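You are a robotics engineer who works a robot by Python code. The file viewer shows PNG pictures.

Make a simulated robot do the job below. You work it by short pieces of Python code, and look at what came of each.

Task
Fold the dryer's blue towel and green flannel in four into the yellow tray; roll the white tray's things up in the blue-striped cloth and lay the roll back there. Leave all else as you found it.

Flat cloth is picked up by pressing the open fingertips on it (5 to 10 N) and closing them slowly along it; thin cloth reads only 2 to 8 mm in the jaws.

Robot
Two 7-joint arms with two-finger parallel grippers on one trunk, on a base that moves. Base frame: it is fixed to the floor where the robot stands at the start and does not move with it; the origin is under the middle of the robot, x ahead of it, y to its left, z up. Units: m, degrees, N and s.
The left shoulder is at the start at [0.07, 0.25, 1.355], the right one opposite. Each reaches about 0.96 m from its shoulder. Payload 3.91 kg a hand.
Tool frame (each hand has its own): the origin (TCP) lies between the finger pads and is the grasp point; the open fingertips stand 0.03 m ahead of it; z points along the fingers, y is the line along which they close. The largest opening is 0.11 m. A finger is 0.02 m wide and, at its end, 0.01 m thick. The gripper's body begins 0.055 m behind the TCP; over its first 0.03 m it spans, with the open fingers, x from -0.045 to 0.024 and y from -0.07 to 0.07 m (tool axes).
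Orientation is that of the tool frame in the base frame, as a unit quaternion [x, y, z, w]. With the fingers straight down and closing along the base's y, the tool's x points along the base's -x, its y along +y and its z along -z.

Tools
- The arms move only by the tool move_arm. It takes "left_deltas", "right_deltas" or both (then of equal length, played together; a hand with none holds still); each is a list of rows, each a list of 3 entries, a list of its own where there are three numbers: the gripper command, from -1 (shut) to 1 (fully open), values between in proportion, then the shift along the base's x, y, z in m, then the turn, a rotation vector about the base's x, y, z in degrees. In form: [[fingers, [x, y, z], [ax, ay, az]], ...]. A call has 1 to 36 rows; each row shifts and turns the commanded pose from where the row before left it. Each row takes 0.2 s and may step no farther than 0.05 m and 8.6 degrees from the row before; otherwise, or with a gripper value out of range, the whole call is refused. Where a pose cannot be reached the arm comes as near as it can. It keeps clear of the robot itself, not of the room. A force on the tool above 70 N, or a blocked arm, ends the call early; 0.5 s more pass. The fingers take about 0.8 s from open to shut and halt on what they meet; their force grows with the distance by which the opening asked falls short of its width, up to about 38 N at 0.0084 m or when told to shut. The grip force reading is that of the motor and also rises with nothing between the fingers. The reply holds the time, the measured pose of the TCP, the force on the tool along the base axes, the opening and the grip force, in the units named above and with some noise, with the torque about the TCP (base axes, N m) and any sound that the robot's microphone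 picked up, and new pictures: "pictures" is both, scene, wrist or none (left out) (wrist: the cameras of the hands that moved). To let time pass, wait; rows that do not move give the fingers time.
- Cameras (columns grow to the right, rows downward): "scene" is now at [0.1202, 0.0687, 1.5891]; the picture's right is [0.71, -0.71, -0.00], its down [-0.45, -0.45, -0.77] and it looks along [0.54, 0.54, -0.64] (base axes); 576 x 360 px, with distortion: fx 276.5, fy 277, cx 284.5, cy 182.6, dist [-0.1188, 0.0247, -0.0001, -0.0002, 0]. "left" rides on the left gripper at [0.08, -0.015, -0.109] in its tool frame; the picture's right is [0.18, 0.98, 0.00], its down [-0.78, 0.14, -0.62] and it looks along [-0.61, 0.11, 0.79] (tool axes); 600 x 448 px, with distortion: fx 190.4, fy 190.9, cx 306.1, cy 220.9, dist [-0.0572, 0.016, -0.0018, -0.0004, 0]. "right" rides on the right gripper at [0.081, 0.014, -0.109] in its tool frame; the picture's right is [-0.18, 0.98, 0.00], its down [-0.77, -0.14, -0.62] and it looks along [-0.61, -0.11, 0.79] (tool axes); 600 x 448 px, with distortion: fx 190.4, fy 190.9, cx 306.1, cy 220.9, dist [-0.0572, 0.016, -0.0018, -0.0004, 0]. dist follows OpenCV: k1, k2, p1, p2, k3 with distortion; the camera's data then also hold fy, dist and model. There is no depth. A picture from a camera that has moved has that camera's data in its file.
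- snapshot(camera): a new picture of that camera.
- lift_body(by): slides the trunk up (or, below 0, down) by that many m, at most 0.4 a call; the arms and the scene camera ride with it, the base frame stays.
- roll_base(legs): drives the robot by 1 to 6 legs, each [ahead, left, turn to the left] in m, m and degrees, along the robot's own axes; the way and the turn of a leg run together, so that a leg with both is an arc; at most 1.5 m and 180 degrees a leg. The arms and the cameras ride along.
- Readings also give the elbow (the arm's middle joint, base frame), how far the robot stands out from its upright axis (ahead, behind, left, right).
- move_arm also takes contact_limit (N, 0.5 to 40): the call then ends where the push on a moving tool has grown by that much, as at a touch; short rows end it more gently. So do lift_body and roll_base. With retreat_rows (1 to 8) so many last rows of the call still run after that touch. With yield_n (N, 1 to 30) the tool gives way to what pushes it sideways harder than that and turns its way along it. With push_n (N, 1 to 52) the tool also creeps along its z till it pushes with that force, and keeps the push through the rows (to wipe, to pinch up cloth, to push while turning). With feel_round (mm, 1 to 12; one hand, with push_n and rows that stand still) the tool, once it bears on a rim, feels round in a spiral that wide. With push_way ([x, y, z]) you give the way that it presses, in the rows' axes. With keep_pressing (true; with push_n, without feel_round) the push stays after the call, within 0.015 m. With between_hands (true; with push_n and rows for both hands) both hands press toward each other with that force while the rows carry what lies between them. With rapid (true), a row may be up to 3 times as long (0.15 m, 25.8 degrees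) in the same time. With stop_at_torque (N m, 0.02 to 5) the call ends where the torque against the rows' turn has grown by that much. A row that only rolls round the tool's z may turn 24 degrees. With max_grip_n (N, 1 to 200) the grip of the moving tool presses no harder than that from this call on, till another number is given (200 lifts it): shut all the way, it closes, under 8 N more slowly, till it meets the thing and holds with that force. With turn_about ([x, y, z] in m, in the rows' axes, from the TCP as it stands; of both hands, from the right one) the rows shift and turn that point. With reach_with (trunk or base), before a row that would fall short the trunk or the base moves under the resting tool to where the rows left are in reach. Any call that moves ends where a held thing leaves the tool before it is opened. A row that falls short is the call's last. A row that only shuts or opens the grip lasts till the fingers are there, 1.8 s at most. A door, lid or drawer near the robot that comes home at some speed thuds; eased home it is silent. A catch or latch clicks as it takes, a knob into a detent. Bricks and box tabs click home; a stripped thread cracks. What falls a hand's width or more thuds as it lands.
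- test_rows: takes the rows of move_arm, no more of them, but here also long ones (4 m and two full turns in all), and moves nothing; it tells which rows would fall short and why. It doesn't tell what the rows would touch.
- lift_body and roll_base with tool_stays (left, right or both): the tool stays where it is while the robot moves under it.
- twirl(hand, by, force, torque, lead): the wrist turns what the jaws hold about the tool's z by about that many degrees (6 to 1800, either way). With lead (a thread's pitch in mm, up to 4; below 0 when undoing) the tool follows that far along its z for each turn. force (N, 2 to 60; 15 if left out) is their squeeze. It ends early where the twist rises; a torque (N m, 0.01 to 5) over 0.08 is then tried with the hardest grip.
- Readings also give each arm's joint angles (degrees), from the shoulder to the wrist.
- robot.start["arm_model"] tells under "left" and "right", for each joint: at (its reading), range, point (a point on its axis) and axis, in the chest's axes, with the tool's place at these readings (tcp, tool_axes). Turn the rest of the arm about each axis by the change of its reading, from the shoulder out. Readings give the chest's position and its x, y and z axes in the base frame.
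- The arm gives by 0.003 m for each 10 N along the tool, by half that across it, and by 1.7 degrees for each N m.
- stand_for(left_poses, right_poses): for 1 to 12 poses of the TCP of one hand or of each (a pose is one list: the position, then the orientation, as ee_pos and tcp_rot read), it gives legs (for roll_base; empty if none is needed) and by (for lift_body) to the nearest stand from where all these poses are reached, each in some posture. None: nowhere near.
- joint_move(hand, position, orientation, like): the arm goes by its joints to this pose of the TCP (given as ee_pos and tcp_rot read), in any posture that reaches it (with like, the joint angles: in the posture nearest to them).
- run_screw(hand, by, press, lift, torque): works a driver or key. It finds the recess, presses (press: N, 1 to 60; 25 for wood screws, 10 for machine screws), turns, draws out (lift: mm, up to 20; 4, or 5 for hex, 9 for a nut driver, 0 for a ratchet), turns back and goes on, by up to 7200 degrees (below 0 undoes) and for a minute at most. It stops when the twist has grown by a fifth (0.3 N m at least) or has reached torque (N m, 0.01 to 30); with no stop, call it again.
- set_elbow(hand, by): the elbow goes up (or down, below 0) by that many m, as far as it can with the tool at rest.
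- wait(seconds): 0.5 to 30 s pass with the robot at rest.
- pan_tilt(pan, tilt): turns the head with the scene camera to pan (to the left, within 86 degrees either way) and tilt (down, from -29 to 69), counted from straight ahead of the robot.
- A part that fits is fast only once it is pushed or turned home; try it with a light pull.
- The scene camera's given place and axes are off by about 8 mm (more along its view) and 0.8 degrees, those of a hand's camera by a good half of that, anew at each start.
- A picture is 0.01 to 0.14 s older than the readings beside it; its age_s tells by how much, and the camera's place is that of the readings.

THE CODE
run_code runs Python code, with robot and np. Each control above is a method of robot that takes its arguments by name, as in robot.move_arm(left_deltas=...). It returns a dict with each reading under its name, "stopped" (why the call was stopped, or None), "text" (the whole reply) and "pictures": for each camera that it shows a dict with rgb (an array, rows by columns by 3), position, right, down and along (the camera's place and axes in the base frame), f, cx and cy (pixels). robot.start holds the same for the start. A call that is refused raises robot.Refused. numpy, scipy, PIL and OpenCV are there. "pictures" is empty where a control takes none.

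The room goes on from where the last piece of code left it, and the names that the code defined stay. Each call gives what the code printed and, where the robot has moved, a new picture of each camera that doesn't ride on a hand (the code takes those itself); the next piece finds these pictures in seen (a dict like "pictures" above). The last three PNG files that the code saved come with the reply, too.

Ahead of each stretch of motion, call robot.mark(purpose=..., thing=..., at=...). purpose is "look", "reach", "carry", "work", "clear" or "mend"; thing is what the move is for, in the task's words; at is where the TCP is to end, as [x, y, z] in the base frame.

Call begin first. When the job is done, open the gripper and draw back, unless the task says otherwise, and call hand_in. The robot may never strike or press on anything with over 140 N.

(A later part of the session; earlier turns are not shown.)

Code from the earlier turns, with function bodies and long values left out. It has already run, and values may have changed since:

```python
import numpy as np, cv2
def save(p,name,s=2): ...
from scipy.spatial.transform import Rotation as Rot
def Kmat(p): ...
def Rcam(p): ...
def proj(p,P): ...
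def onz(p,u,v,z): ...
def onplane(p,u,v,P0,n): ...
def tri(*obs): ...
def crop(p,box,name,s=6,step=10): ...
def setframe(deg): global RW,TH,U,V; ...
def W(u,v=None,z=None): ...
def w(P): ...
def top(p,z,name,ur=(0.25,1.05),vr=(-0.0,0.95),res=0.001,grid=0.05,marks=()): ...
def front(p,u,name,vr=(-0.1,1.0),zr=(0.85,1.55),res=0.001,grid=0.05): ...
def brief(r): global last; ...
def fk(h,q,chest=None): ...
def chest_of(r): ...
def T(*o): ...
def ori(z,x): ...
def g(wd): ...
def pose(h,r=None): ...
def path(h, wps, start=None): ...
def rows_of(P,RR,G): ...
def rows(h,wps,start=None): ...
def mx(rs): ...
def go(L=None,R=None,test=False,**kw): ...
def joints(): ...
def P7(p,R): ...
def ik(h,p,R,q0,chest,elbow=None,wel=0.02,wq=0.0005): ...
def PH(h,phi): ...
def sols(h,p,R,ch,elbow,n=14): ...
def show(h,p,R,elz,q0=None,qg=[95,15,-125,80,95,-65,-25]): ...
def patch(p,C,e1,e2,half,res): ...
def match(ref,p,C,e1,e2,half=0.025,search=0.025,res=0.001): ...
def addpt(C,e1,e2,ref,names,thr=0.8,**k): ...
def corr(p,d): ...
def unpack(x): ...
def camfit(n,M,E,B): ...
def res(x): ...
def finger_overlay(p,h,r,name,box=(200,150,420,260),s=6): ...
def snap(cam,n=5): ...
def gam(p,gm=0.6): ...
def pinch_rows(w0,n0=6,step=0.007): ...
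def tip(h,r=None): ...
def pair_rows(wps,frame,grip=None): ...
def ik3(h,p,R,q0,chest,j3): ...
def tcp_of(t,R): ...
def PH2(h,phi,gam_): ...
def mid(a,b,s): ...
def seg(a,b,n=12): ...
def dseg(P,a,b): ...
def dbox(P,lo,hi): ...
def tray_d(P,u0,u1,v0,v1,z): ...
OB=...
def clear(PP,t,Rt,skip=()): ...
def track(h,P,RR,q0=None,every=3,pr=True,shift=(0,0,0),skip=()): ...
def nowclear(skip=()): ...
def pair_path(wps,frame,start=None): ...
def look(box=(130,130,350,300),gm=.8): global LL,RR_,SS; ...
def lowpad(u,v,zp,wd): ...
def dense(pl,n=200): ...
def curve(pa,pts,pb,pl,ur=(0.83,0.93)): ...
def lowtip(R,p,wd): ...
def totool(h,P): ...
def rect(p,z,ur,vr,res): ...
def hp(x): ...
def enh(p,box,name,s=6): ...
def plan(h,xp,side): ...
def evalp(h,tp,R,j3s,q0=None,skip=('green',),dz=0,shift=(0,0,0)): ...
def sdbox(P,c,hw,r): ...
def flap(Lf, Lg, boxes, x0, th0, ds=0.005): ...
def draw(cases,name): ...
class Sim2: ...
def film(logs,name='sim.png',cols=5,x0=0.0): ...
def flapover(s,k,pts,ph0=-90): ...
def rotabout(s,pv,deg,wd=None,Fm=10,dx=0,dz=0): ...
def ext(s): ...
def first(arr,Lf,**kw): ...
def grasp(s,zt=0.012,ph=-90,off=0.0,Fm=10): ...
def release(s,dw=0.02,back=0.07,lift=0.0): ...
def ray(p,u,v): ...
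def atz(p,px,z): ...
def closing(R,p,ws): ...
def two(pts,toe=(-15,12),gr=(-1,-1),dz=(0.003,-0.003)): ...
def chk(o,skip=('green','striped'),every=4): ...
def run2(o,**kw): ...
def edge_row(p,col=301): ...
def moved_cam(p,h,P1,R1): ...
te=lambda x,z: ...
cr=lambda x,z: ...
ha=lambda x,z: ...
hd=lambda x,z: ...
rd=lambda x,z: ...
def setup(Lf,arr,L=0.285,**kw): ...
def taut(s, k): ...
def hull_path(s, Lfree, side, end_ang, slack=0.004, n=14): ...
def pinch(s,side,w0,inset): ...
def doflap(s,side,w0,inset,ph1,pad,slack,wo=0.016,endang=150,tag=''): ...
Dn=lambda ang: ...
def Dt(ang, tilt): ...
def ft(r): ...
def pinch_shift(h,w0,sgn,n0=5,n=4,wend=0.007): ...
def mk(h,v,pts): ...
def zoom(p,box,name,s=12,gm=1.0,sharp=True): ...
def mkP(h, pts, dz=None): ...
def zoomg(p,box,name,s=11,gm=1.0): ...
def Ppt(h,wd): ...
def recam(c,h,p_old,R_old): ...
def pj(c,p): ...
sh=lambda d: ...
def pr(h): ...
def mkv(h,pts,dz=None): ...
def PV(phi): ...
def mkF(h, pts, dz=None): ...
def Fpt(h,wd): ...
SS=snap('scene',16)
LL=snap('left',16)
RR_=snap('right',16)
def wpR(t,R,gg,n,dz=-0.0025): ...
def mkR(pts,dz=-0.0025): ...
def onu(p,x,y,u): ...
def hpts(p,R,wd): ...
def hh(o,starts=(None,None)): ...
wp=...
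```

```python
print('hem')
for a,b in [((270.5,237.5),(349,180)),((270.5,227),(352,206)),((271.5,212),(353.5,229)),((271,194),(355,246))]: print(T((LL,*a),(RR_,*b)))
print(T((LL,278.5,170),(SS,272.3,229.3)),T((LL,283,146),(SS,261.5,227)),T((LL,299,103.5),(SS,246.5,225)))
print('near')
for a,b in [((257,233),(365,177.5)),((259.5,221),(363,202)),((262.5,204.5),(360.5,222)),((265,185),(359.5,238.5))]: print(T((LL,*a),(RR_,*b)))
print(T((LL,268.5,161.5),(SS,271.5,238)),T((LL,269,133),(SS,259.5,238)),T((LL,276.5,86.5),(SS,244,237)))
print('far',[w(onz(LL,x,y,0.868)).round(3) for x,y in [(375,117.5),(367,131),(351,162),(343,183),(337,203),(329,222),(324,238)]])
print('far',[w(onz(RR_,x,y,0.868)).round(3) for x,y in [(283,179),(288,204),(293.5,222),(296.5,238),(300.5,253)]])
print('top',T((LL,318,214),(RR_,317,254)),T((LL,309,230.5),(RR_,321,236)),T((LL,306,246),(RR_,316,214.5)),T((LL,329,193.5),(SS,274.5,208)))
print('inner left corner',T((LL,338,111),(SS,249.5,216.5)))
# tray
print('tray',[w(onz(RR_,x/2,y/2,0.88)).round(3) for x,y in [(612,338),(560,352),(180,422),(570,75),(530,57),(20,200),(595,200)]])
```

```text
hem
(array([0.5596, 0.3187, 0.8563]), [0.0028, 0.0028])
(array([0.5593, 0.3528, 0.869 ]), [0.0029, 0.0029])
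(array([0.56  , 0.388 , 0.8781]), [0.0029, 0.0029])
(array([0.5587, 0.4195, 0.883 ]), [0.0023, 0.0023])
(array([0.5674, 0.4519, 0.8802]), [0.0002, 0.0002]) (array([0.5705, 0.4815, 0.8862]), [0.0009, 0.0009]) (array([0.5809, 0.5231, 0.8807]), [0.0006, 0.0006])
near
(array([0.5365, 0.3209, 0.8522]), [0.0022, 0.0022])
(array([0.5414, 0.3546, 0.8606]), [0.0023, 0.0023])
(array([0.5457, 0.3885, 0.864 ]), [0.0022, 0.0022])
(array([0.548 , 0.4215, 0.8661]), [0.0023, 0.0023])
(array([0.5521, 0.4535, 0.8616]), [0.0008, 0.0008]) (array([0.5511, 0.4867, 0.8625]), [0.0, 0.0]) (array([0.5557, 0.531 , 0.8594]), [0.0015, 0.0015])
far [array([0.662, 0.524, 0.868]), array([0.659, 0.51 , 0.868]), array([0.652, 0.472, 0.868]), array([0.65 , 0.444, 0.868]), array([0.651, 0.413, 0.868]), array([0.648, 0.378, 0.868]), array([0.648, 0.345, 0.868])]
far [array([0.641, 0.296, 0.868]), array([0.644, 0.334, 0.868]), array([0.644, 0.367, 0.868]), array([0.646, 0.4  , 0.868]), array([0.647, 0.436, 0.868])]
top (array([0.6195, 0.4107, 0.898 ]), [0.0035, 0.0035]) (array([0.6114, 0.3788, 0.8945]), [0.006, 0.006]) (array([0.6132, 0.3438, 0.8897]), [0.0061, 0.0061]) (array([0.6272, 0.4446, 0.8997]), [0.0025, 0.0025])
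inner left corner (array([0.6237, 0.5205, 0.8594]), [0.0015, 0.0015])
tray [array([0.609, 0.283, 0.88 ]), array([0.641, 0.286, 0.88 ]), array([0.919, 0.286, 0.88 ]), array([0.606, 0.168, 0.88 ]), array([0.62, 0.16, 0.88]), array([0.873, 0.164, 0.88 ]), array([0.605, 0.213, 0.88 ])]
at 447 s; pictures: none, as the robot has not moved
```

```python
print('R own: near',[w(onz(RR_,x,y,0.86)).round(3) for x,y in [(365,177.5),(363,202),(360.5,222),(359.5,238.5)]])
print('R own: hem',[w(onz(RR_,x,y,z)).round(3) for x,y,z in [(349,180,.858),(352,206,.869),(353.5,229,.878),(355,246,.883)]])
print('L own: near',[w(onz(LL,x,y,0.861)).round(3) for x,y in [(262.5,204.5),(265,185),(268.5,161.5),(269,133)]])
def HR(h,yaw,lean):
    # vertical hand, camera outward, leaning outward by lean, whole pair turned by yaw (CCW)
    a=np.radians((90 if h=='left' else 270)+yaw); e=np.array([np.cos(a),np.sin(a),0]); l=np.radians(lean)
    return ori(np.array([0,0,-1.])*np.cos(l)-e*np.sin(l), e)
LEAN={'left':16,'right':2}
GP={'left':np.array([0.609,0.457,0.8595]),'right':np.array([0.607,0.359,0.8555])}
M0=np.array([0.608,0.408,0.8575])
def carry(pts,gr=(-1,-1)):
    out={}
    for k,h in enumerate(('left','right')):
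        wp=[]
        for (u,v,dz,yaw,n) in pts:
            Rz=Rot.from_euler('z',yaw,degrees=True); R=HR(h,yaw,LEAN[h]); t=np.array([u,v,M0[2]+dz])+Rz.apply(GP[h]-M0)
            wp.append((tcp_of(t,R),R,gr[k],n))
        out[h]=wp
    return out
pts=[(0.608,0.408,0.0,0,6),(0.608,0.408,0.05,0,4),(0.63,0.37,0.07,22,4),(0.67,0.30,0.07,52,4),(0.715,0.245,0.07,78,4),(0.74,0.226,0.055,90,4),(0.74,0.226,0.004,90,4)]
o=carry(pts)
for sh in [(0,0,0),(0,-0.1,0)]:
    print('shift',sh)
    for h in o: track(h,*path(h,o[h])[:2],skip=('striped',),every=4,shift=sh)
hh(o)
print(list(OB.keys()))
```

```text
R own: near [array([0.536, 0.317, 0.86 ]), array([0.539, 0.355, 0.86 ]), array([0.543, 0.392, 0.86 ]), array([0.544, 0.428, 0.86 ])]
R own: hem [array([0.557, 0.318, 0.858]), array([0.556, 0.353, 0.869]), array([0.557, 0.388, 0.878]), array([0.556, 0.42 , 0.883])]
L own: near [array([0.547, 0.387, 0.861]), array([0.55 , 0.419, 0.861]), array([0.552, 0.453, 0.861]), array([0.551, 0.486, 0.861])]
shift (0, 0, 0)
left 4 [  86   21 -116   89   91  -53  -23] 0.000 el [0.48 0.8  1.26] [(0.05, 'upper', 'spray'), (0.052, 'cam', 'yellow')]
left 8 [  86   24 -114   90   93  -50  -26] 0.000 el [0.47 0.82 1.25] [(0.042, 'upper', 'spray'), (0.044, 'fore', 'spray')]
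left 12 [  90   23 -113   94   91  -51   -9] 0.000 el [0.47 0.82 1.28] [(0.069, 'upper', 'spray'), (0.072, 'fore', 'spray')]
left 16 [  91   14 -114   91   82  -52   29] 0.000 el [0.49 0.75 1.29] [(0.101, 'upper', 'spray'), (0.106, 'fore', 'spray')]
left 20 [  89   -2 -112   75   80  -59   58] 0.000 el [0.49 0.64 1.28] [(0.123, 'body', 'white'), (0.131, 'upper', 'cabinet')]
left 24 [  86  -14 -111   55   83  -64   69] 0.000 el [0.48 0.56 1.25] [(0.118, 'body', 'white'), (0.129, 'cam', 'white')]
left 28 [  82  -18 -113   46   82  -64   71] 0.000 el [0.46 0.53 1.23] [(0.088, 'body', 'white'), (0.098, 'cam', 'white')]
left 30 [  79  -19 -114   43   81  -62   70] 0.000 el [0.46 0.53 1.21] [(0.057, 'body', 'white'), (0.069, 'cam', 'white')]
  worst (0.031, 'upper', 'spray')
right 4 [ 68  26 -89  89  70 -80 -26] 0.000 el [0.43 0.02 1.15] [(0.075, 'body', 'white'), (0.091, 'cam', 'white')]
right 8 [ 68  25 -88  89  71 -81 -25] 0.000 el [0.44 0.03 1.15] [(0.09, 'body', 'white'), (0.101, 'cam', 'white')]
right 12 [ 72  26 -87  90  75 -83 -38] 0.000 el [0.44 0.02 1.18] [(0.124, 'body', 'white'), (0.145, 'cam', 'white')]
right 16 [ 75  27 -87  80  79 -83 -75] 0.000 el [0.44 0.01 1.19] [(0.128, 'body', 'white'), (0.148, 'neck', 'white')]
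right 20 [  77   25  -88   64   82  -82 -116] 0.000 el [0.45 0.03 1.2 ] [(0.117, 'fore', 'rail'), (0.12, 'neck', 'rail')]
right 24 [  77   20  -88   50   83  -82 -144] 0.000 el [0.46 0.06 1.2 ] [(0.077, 'cam', 'wall'), (0.087, 'fore', 'rail')]
right 28 [  75   17  -89   44   83  -80 -153] 0.000 el [0.47 0.08 1.19] [(0.068, 'cam', 'wall'), (0.093, 'body', 'white')]
right 30 [  73   15  -89   40   83  -77 -155] 0.000 el [0.46 0.09 1.18] [(0.062, 'body', 'white'), (0.068, 'cam', 'wall')]
  worst (0.062, 'body', 'white')
shift (0, -0.1, 0)
left 4 [  88   33 -118   94   92  -52  -31] 0.000 el [0.44 0.78 1.27] [(0.052, 'cam', 'yellow'), (0.067, 'body', 'yellow')]
left 8 [  87   36 -116   94   95  -49  -35] 0.000 el [0.43 0.79 1.26] [(0.052, 'cam', 'yellow'), (0.067, 'body', 'yellow')]
left 12 [  91   36 -115   99   93  -50  -18] 0.000 el [0.43 0.8  1.29] [(0.091, 'upper', 'spray'), (0.092, 'fore', 'spray')]
left 16 [  92   27 -115   99   81  -51   23] 0.000 el [0.46 0.74 1.29] [(0.115, 'upper', 'spray'), (0.12, 'fore', 'spray')]
left 20 [  90   12 -113   88   77  -58   58] 0.000 el [0.49 0.64 1.28] [(0.123, 'body', 'white'), (0.131, 'upper', 'cabinet')]
left 24 [  88    1 -111   73   78  -63   73] 0.000 el [0.5  0.56 1.27] [(0.118, 'body', 'white'), (0.129, 'cam', 'white')]
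left 28 [  85   -2 -112   67   77  -63   77] 0.000 el [0.49 0.54 1.25] [(0.088, 'body', 'white'), (0.098, 'cam', 'white')]
left 30 [  82   -3 -114   64   76  -61   76] 0.000 el [0.49 0.53 1.23] [(0.057, 'body', 'white'), (0.069, 'cam', 'white')]
  worst (0.035, 'cam', 'yellow')
right 4 [ 68  13 -90  81  70 -81 -21] 0.000 el [0.46 0.01 1.14] [(0.075, 'body', 'white'), (0.091, 'cam', 'white')]
right 8 [ 69  12 -89  80  71 -82 -21] 0.000 el [0.46 0.02 1.15] [(0.09, 'body', 'white'), (0.101, 'cam', 'white')]
right 12 [ 73  13 -88  81  74 -84 -33] 0.000 el [0.47 0.   1.17] [(0.124, 'body', 'white'), (0.145, 'cam', 'white')]
right 16 [ 75  15 -88  73  78 -83 -70] 0.000 el [ 0.47 -0.01  1.19] [(0.128, 'body', 'white'), (0.148, 'neck', 'white')]
right 20 [  77   14  -88   59   81  -83 -110] 0.000 el [ 0.47 -0.    1.2 ] [(0.117, 'fore', 'rail'), (0.12, 'neck', 'rail')]
right 24 [  77    9  -88   45   83  -82 -139] 0.000 el [0.48 0.03 1.2 ] [(0.077, 'cam', 'wall'), (0.087, 'fore', 'rail')]
right 28 [  75    6  -89   37   82  -80 -149] 0.000 el [0.48 0.05 1.19] [(0.068, 'cam', 'wall'), (0.093, 'body', 'white')]
right 30 [  73    4  -89   32   82  -77 -151] 0.000 el [0.47 0.07 1.17] [(0.062, 'body', 'white'), (0.068, 'cam', 'wall')]
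  worst (0.062, 'body', 'white')
hand-hand [0.096, 0.081, 0.066, 0.052, 0.042, 0.037, 0.037, 0.037, 0.037, 0.037, 0.037, 0.037, 0.036, 0.036, 0.037, 0.037, 0.037, 0.037, 0.037, 0.037, 0.037, 0.037, 0.037, 0.037, 0.037, 0.037, 0.037, 0.037, 0.037, 0.037, 0.037]
['spray', 'kettle', 'counter', 'dryer', 'cabinet', 'rail', 'wall', 'yellow', 'white', 'purple', 'green', 'striped']
at 447 s; pictures: none, as the robot has not moved
```

```python
LEAN={'left':13,'right':0}
RL=HR('left',0,13); RRt=HR('right',0,0)
a1={'left':[(tcp_of((0.602,0.459,0.925),RL),RL,1.0,4),(tcp_of((0.602,0.456,0.895),RL),RL,1.0,3)],
    'right':[(tcp_of((0.606,0.345,0.918),RRt),RRt,g(0.097),4),(tcp_of((0.607,0.359,0.8905),RRt),RRt,g(0.091),3)]}
a2={'left':[(tcp_of((0.602,0.456,0.860),RL),RL,1.0,5)],'right':[(tcp_of((0.607,0.359,0.8555),RRt),RRt,g(0.091),5)]}
al={h:a1[h]+a2[h] for h in a1}
run2(al,test=True); hh(al)
for h in al: track(h,*path(h,al[h])[:2],skip=('striped',),every=4)
print(robot.start['arm_model']['right'].keys() if isinstance(robot.start['arm_model']['right'],dict) else '')
try: print([j['range'] for j in robot.start['arm_model']['right']['joints']])
except Exception as e: print(robot.start['arm_model']['right'])
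```

```text
[(np.float64(0.0107), np.float64(3.26), 12), (np.float64(0.0251), np.float64(0.06), 12)]
every row is in reach
hand-hand [0.096, 0.08, 0.064, 0.051, 0.044, 0.037, 0.03, 0.028, 0.028, 0.028, 0.028, 0.028, 0.028]
left 4 [  91   24 -113   94   94  -55  -22] 0.000 el [0.47 0.82 1.29] [(0.072, 'upper', 'spray'), (0.074, 'fore', 'spray')]
left 8 [  87   23 -115   91   92  -52  -22] 0.000 el [0.47 0.81 1.26] [(0.053, 'upper', 'spray'), (0.057, 'fore', 'spray')]
left 12 [  85   22 -116   89   91  -50  -23] 0.000 el [0.47 0.81 1.25] [(0.04, 'upper', 'spray'), (0.045, 'cam', 'yellow')]
  worst (0.04, 'upper', 'spray')
right 4 [ 72  26 -88  92  73 -85 -24] 0.000 el [0.44 0.02 1.17] [(0.125, 'body', 'white'), (0.145, 'cam', 'white')]
right 8 [ 69  24 -89  89  71 -82 -24] 0.000 el [0.44 0.03 1.16] [(0.097, 'body', 'white'), (0.11, 'cam', 'white')]
right 12 [ 68  23 -90  87  69 -80 -25] 0.000 el [0.44 0.04 1.14] [(0.074, 'body', 'white'), (0.083, 'cam', 'white')]
  worst (0.074, 'body', 'white')
dict_keys(['at', 'range', 'point', 'axis', 'slides', 'tcp', 'tool_axes'])
{'at': [122.93, 14.38, -77.3, 109.12, -52.51, 97.19, -78.97], 'range': [[-66.0, 170.0], [-23.0, 147.0], [-147.0, 147.0], [2.0, 144.0], [-164.0, 164.0], [-115.0, 115.0], [-172.0, 172.0]], 'point': [[0.0662, -0.1767, 0.0002], [0.0662, -0.2523, 0.0001], [0.1636, -0.2822, 0.0635], [0.3925, -0.333, 0.2178], [0.3862, -0.2162, 0.245], [0.339, 0.0288, 0.277], [0.339, 0.0289, 0.222]], 'axis': [[0.0, -1.0, -0.0017], [0.546, 0.0014, -0.8378], [0.8116, -0.2492, 0.5285], [-0.5784, -0.2143, 0.7871], [-0.1875, 0.974, 0.1274], [-0.982, -0.1891, 0.0002], [-0.0006, 0.0022, -1.0]], 'slides': [False, False, False, False, False, False, False], 'tcp': [0.3389, 0.0292, 0.087], 'tool_axes': [[-1.0, 0.0023, 0.0006], [0.0023, 1.0, 0.0022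], [-0.0006, 0.0022, -1.0]]}
at 447 s; pictures: scene
```

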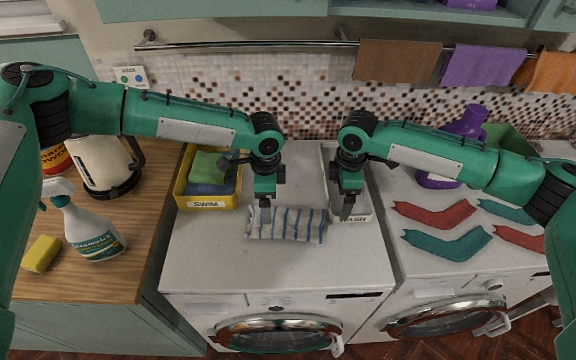

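```python
robot.mark(purpose='reach',thing='the roll',at=list(W(*a2['left'][-1][0])))
r=run2(a1)
print(tip('left'),tip('right')); joints(); nowclear(('striped',))
look()
zoomg(LL,(200,40,430,270),'l.png',4,0.9)
zoomg(RR_,(200,60,430,270),'r.png',4,0.9)
```

```text
t=448.5 stopped=None
 left room [0.6011 0.4627 0.9239] F [0.4 0.5 0.2] w=0.1096 g=0.0
 right room [0.6065 0.3595 0.9207] F [ 0.   0.  -0.2] w=0.0926 g=0.0
[0.6013 0.4561 0.8946] [0.6067 0.3596 0.8907]
left [89.2, 22.5, -115.6, 93.0, 92.0, -51.9, -20.4] elbow [0.4708 0.814  1.274 ]
right [69.7, 24.5, -87.9, 90.9, 70.9, -83.6, -23.4] elbow [0.4368 0.0306 1.1593]
chest [0.0271 0.432  1.2877]
left [(0.063, 'upper', 'spray'), (0.066, 'fore', 'spray'), (0.078, 'cam', 'yellow')]
right [(0.106, 'body', 'white'), (0.12, 'cam', 'white'), (0.128, 'body', 'dryer')]
at 448 s; pictures: scene, s.png, l.png, r.png
```

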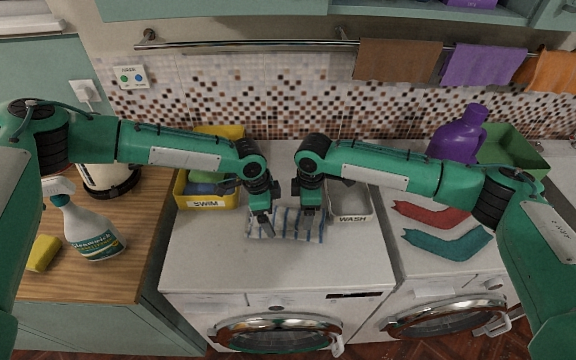

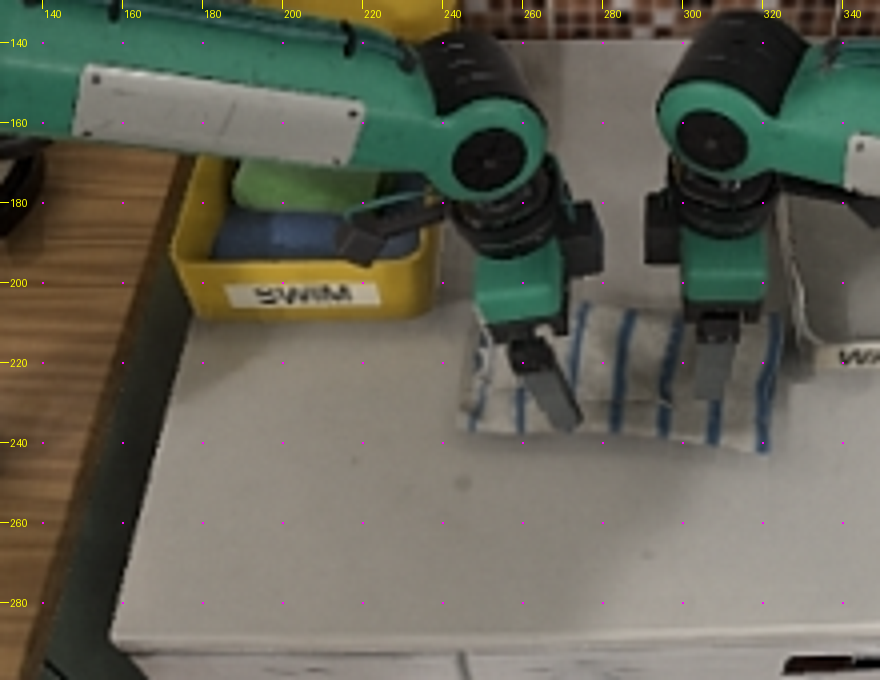

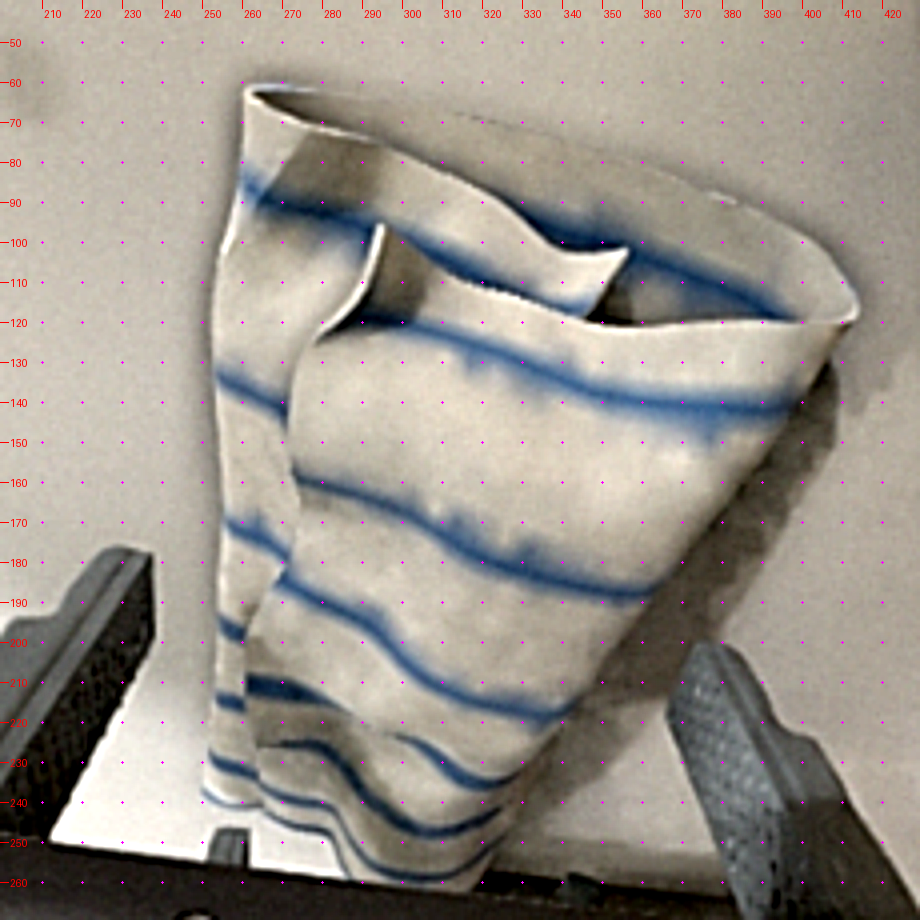

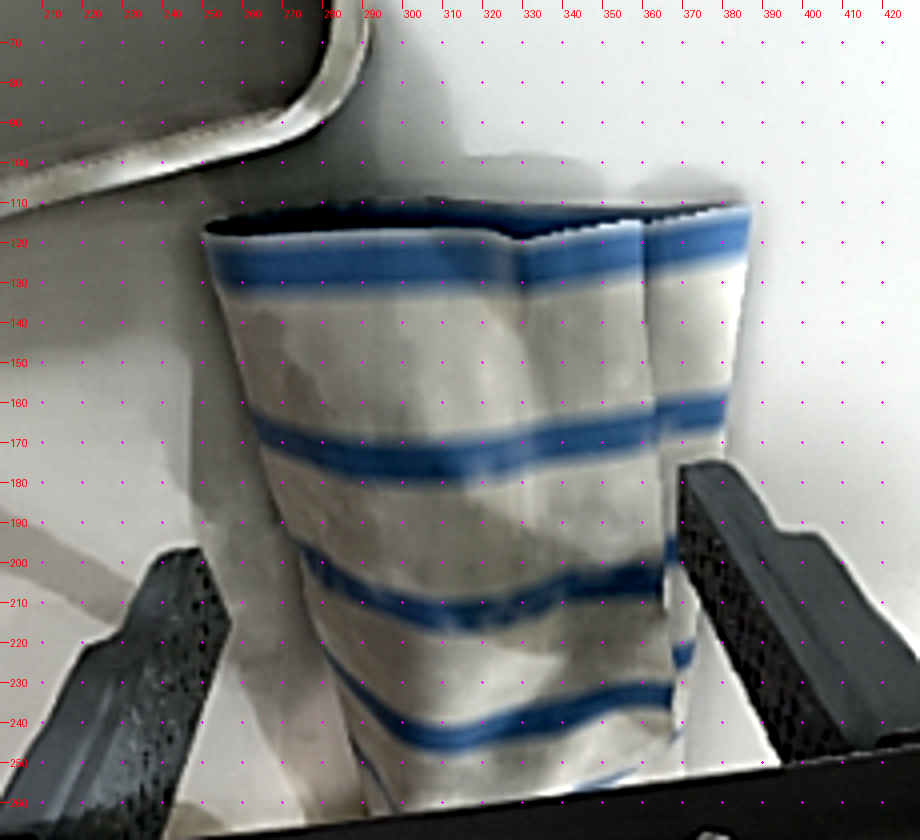

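```python
print('R near pad',pj(RR_,(0.5605,0.359,0.867)),'far pad',pj(RR_,(0.653,0.359,0.866)))
print('L near pad',pj(LL,(0.5465,0.456,0.863)),'far pad',pj(LL,(0.656,0.456,0.87)))
print('R far',[w(onz(RR_,x,y,0.865)).round(3) for x,y in [(251,118),(261,163),(274,197),(280,221)]],'hem',[w(onz(RR_,x,y,z)).round(3) for x,y,z in [(360,122,.856),(363,165,.866),(365,203,.876)]])
print('L far',[w(onz(LL,x,y,0.87)).round(3) for x,y in [(364,187),(342,216),(330,233)]],'near',[w(onz(LL,x,y,0.863)).round(3) for x,y in [(253,133),(255,169),(254,196)]])
```

```text
R near pad [359.3 172.6] far pad [261.9 188.1]
L near pad [249.4 164.5] far pad [364.9 188.5]
R far [array([0.642, 0.299, 0.865]), array([0.646, 0.335, 0.865]), array([0.645, 0.371, 0.865]), array([0.647, 0.402, 0.865])] hem [array([0.557, 0.319, 0.856]), array([0.557, 0.353, 0.866]), array([0.557, 0.387, 0.876])]
L far [array([0.654, 0.458, 0.87 ]), array([0.647, 0.413, 0.87 ]), array([0.643, 0.379, 0.87 ])] near [array([0.551, 0.486, 0.863]), array([0.551, 0.452, 0.863]), array([0.549, 0.417, 0.863])]
at 448 s; pictures: none, as the robot has not moved
```

```python
a2={'left':[(tcp_of((0.6055,0.456,0.884),RL),RL,1.0,2),(tcp_of((0.605,0.456,0.860),RL),RL,1.0,4)],'right':[(tcp_of((0.6075,0.359,0.879),RRt),RRt,g(0.0925),2),(tcp_of((0.6075,0.359,0.8558),RRt),RRt,g(0.0925),4)]}
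r=run2(a2,contact_limit=5)
print(tip('left'),tip('right')); joints(); nowclear(('striped',))
look()
zoomg(LL,(200,20,450,270),'l.png',4,0.9)
zoomg(RR_,(200,60,430,270),'r.png',4,0.9)
zoomg(SS,(235,195,335,250),'s.png',11,0.9)
```

```text
t=450.5 stopped=None
 left room [0.6055 0.4629 0.8892] F [0.2 0.3 0.2] w=0.1096 g=0.1
 right room [0.6078 0.3584 0.8854] F [-0.1 -0.1 -0.4] w=0.0926 g=0.2
[0.6054 0.456  0.86  ] [0.6077 0.3585 0.8554]
left [85.3, 21.6, -115.7, 89.1, 91.3, -50.2, -22.7] elbow [0.4721 0.8084 1.249 ]
right [67.5, 23.7, -89.7, 87.6, 69.7, -80.5, -24.9] elbow [0.4332 0.0359 1.146 ]
chest [0.0269 0.4321 1.2883]
left [(0.041, 'upper', 'spray'), (0.046, 'cam', 'yellow'), (0.046, 'fore', 'spray')]
right [(0.073, 'body', 'white'), (0.084, 'cam', 'white'), (0.092, 'body', 'dryer')]
at 450 s; pictures: scene, l.png, r.png, s.png
```

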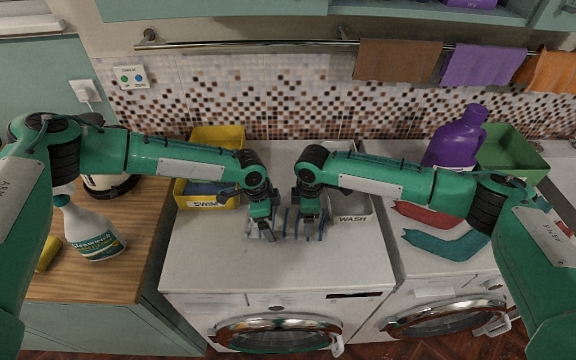

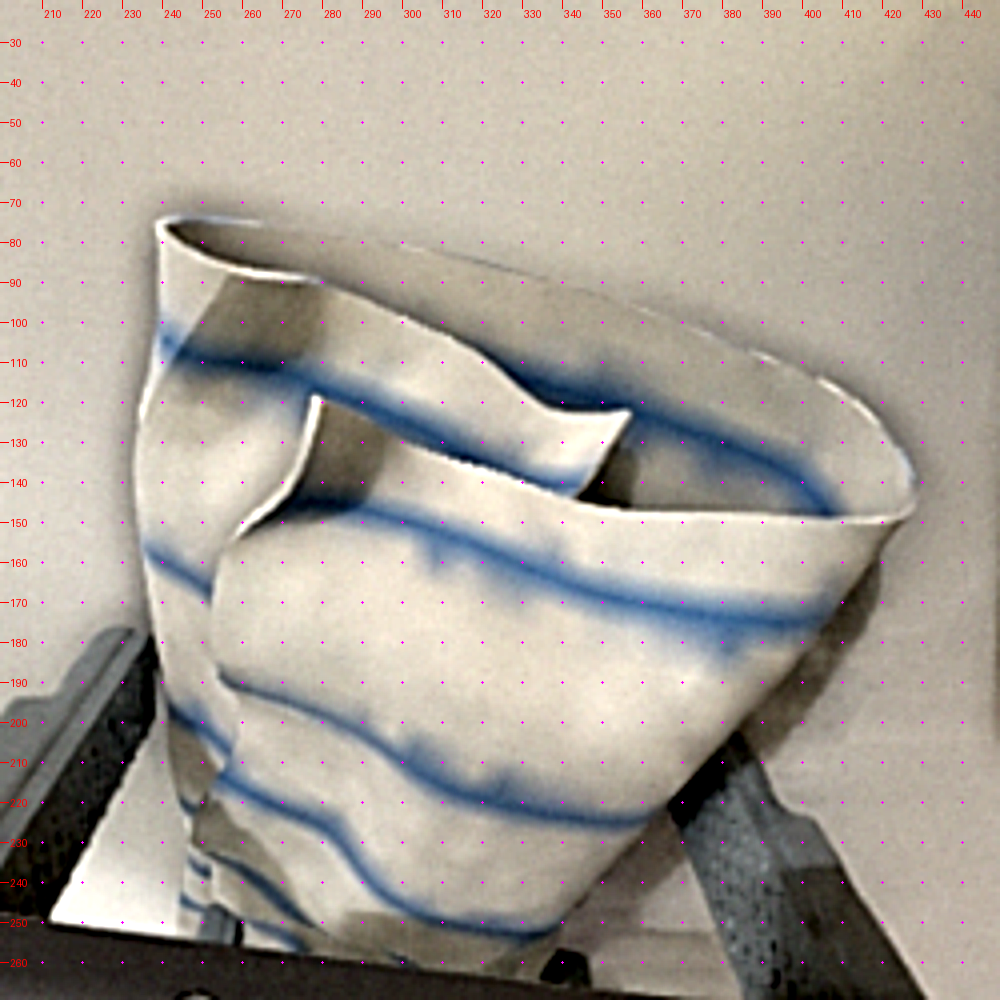

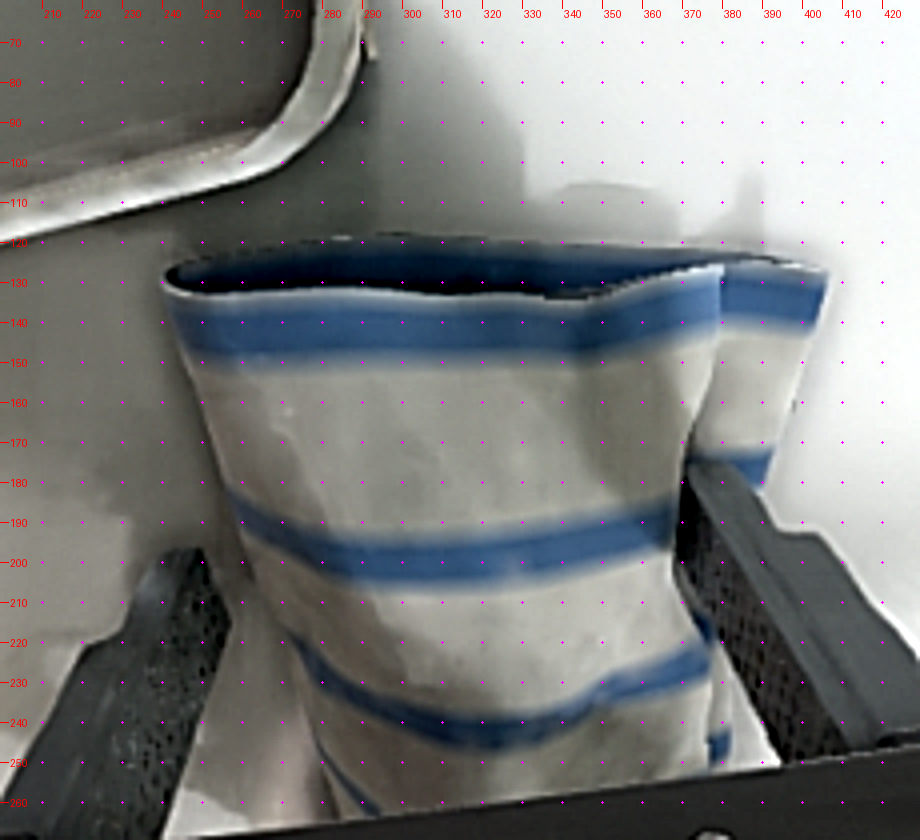

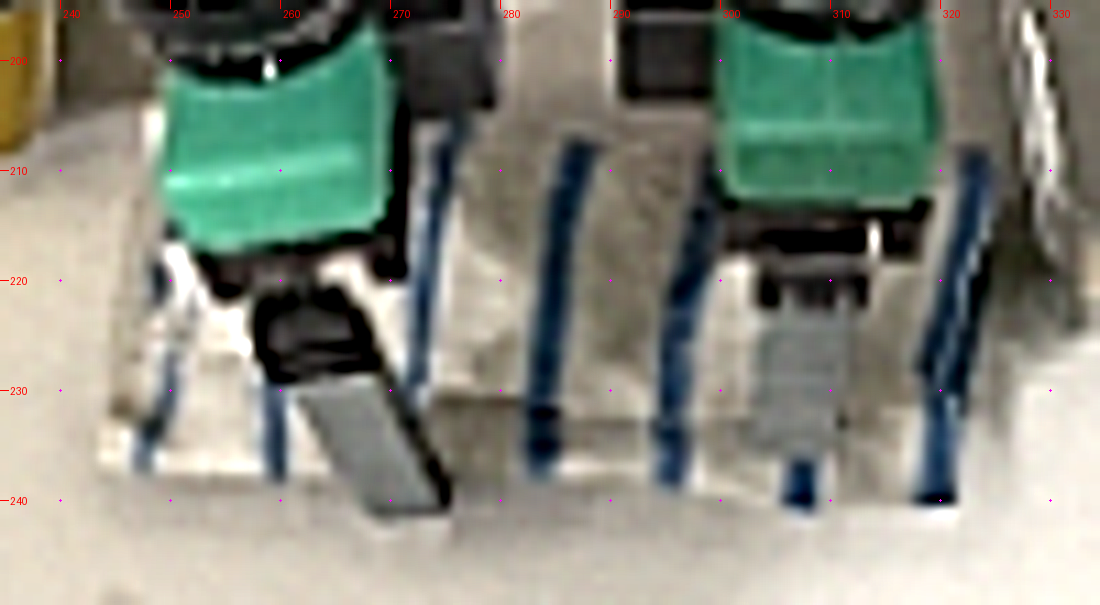

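```python
robot.mark(purpose='reach',thing='the roll (grip it)',at=list(W(*pose('left')[0])))
du=list(W(0.002,0,0))
L=[[g(0.102),du,[0,0,0]],[g(0.094),du,[0,0,0]],[g(0.086),du,[0,0,0]],[g(0.075),[0,0,0],[0,0,0]],[-1,[0,0,0],[0,0,0]],[-1,[0,0,0],[0,0,0]]]
R=[[g(0.088),[0,0,0],[0,0,0]],[g(0.083),[0,0,0],[0,0,0]],[g(0.078),[0,0,0],[0,0,0]],[g(0.068),[0,0,0],[0,0,0]],[-1,[0,0,0],[0,0,0]],[-1,[0,0,0],[0,0,0]]]
r=go(L,R,max_grip_n=10)
print(tip('left'),tip('right'))
look()
zoomg(LL,(200,20,450,270),'l.png',4,0.9)
zoomg(RR_,(200,60,430,270),'r.png',4,0.9)
zoomg(SS,(235,195,335,250),'s.png',11,0.9)
```

```text
t=453.6 stopped=None
 left room [0.6118 0.4635 0.8898] F [0.1 2.6 2.1] w=0.0745 g=9.5
 right room [0.6075 0.3581 0.8856] F [-0.2 -2.1 -0.1] w=0.0729 g=9.1
[0.6117 0.4567 0.8606] [0.6074 0.3579 0.8556]
at 454 s; pictures: scene, l.png, r.png, s.png
```

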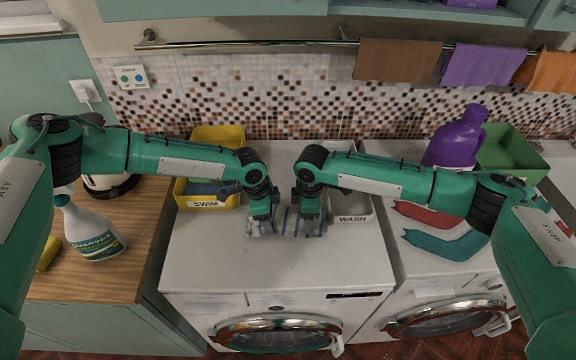

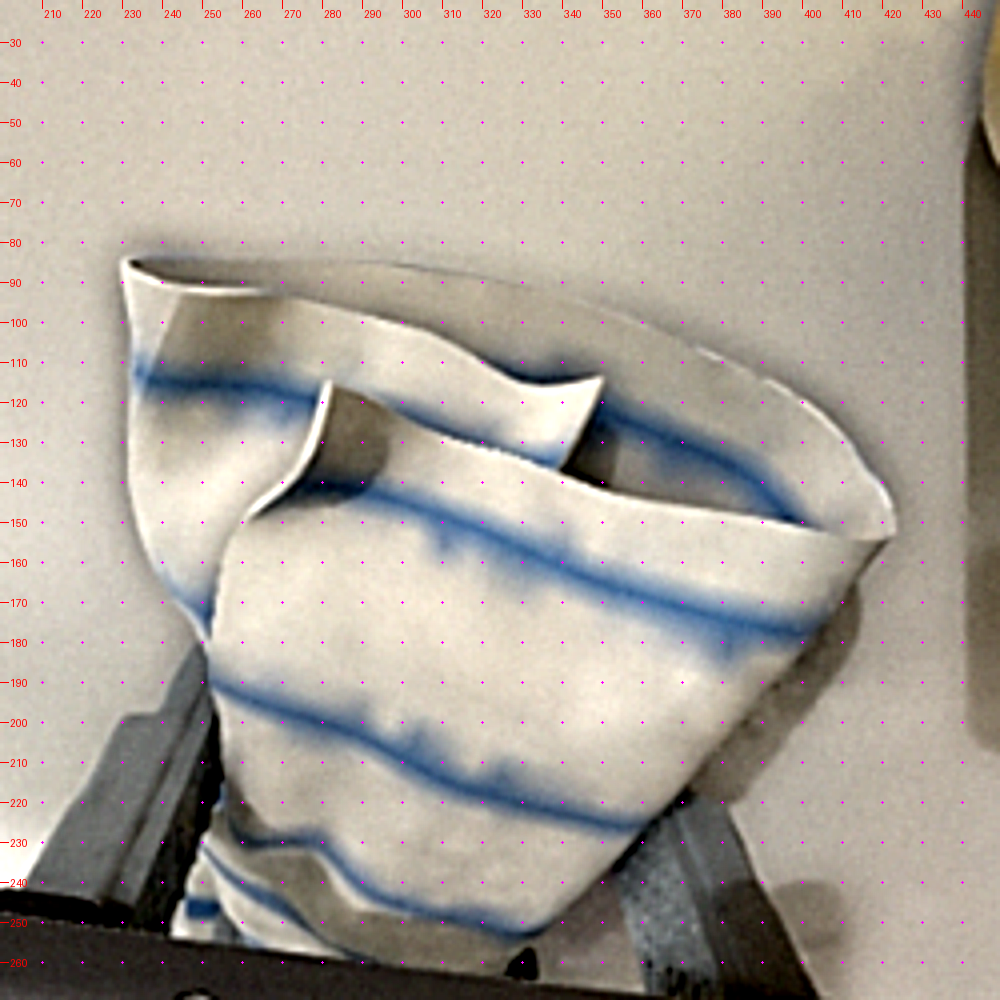

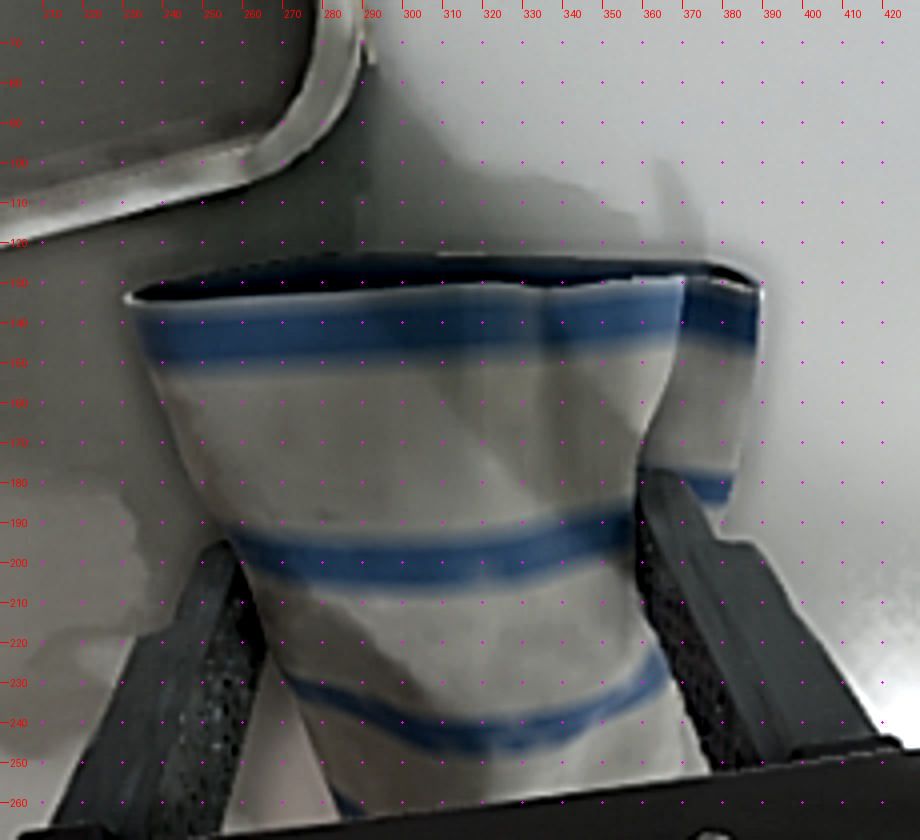

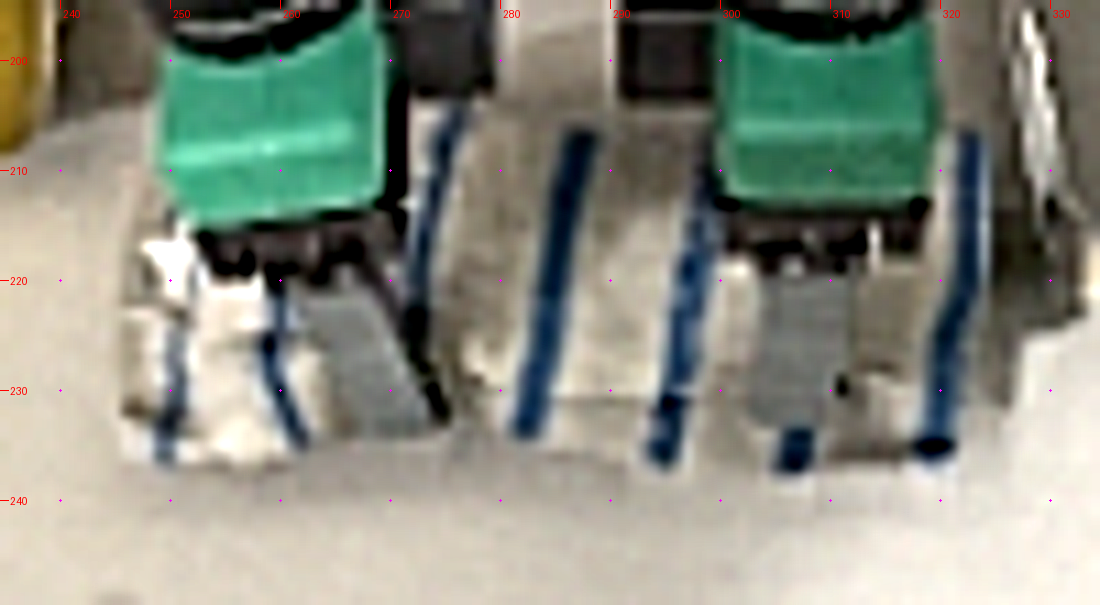

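```python
P0={h:pose(h) for h in ('left','right')}
M0=(tip('left')+tip('right'))/2; print(M0)
def carry(pts,gr=(-1,-1)):
    out={}
    for k,h in enumerate(('left','right')):
        wp=[]
        for (u,v,dz,yaw,n) in pts:
            Rz=Rot.from_euler('z',yaw,degrees=True)
            wp.append((np.array([u,v,M0[2]+dz])+Rz.apply(P0[h][0]-M0),Rz*P0[h][1],gr[k],n))
        out[h]=wp
    return out
robot.mark(purpose='carry',thing='the roll',at=list(W(0.693,0.226,0.893)))
up=[[-1,[0,0,z],[0,0,0]] for z in (0.003,0.007,0.011,0.013,0.011,0.005)]
r=go(up,up)
print(tip('left'),tip('right'))
look()
zoomg(LL,(200,20,450,270),'l.png',4,0.9)
zoomg(RR_,(200,60,430,270),'r.png',4,0.9)
zoomg(SS,(235,185,335,245),'s.png',11,0.9)
```

```text
[0.6095 0.4073 0.8581]
t=456.1 stopped=None
 left room [0.6119 0.4623 0.9391] F [ 0.1  1.9 -1.2] w=0.0742 g=8.8
 right room [0.6083 0.3578 0.9356] F [ 0.4 -1.8 -1. ] w=0.0729 g=10.1
[0.6118 0.4555 0.9099] [0.6081 0.3577 0.9056]
at 456 s; pictures: scene, l.png, r.png, s.png
```

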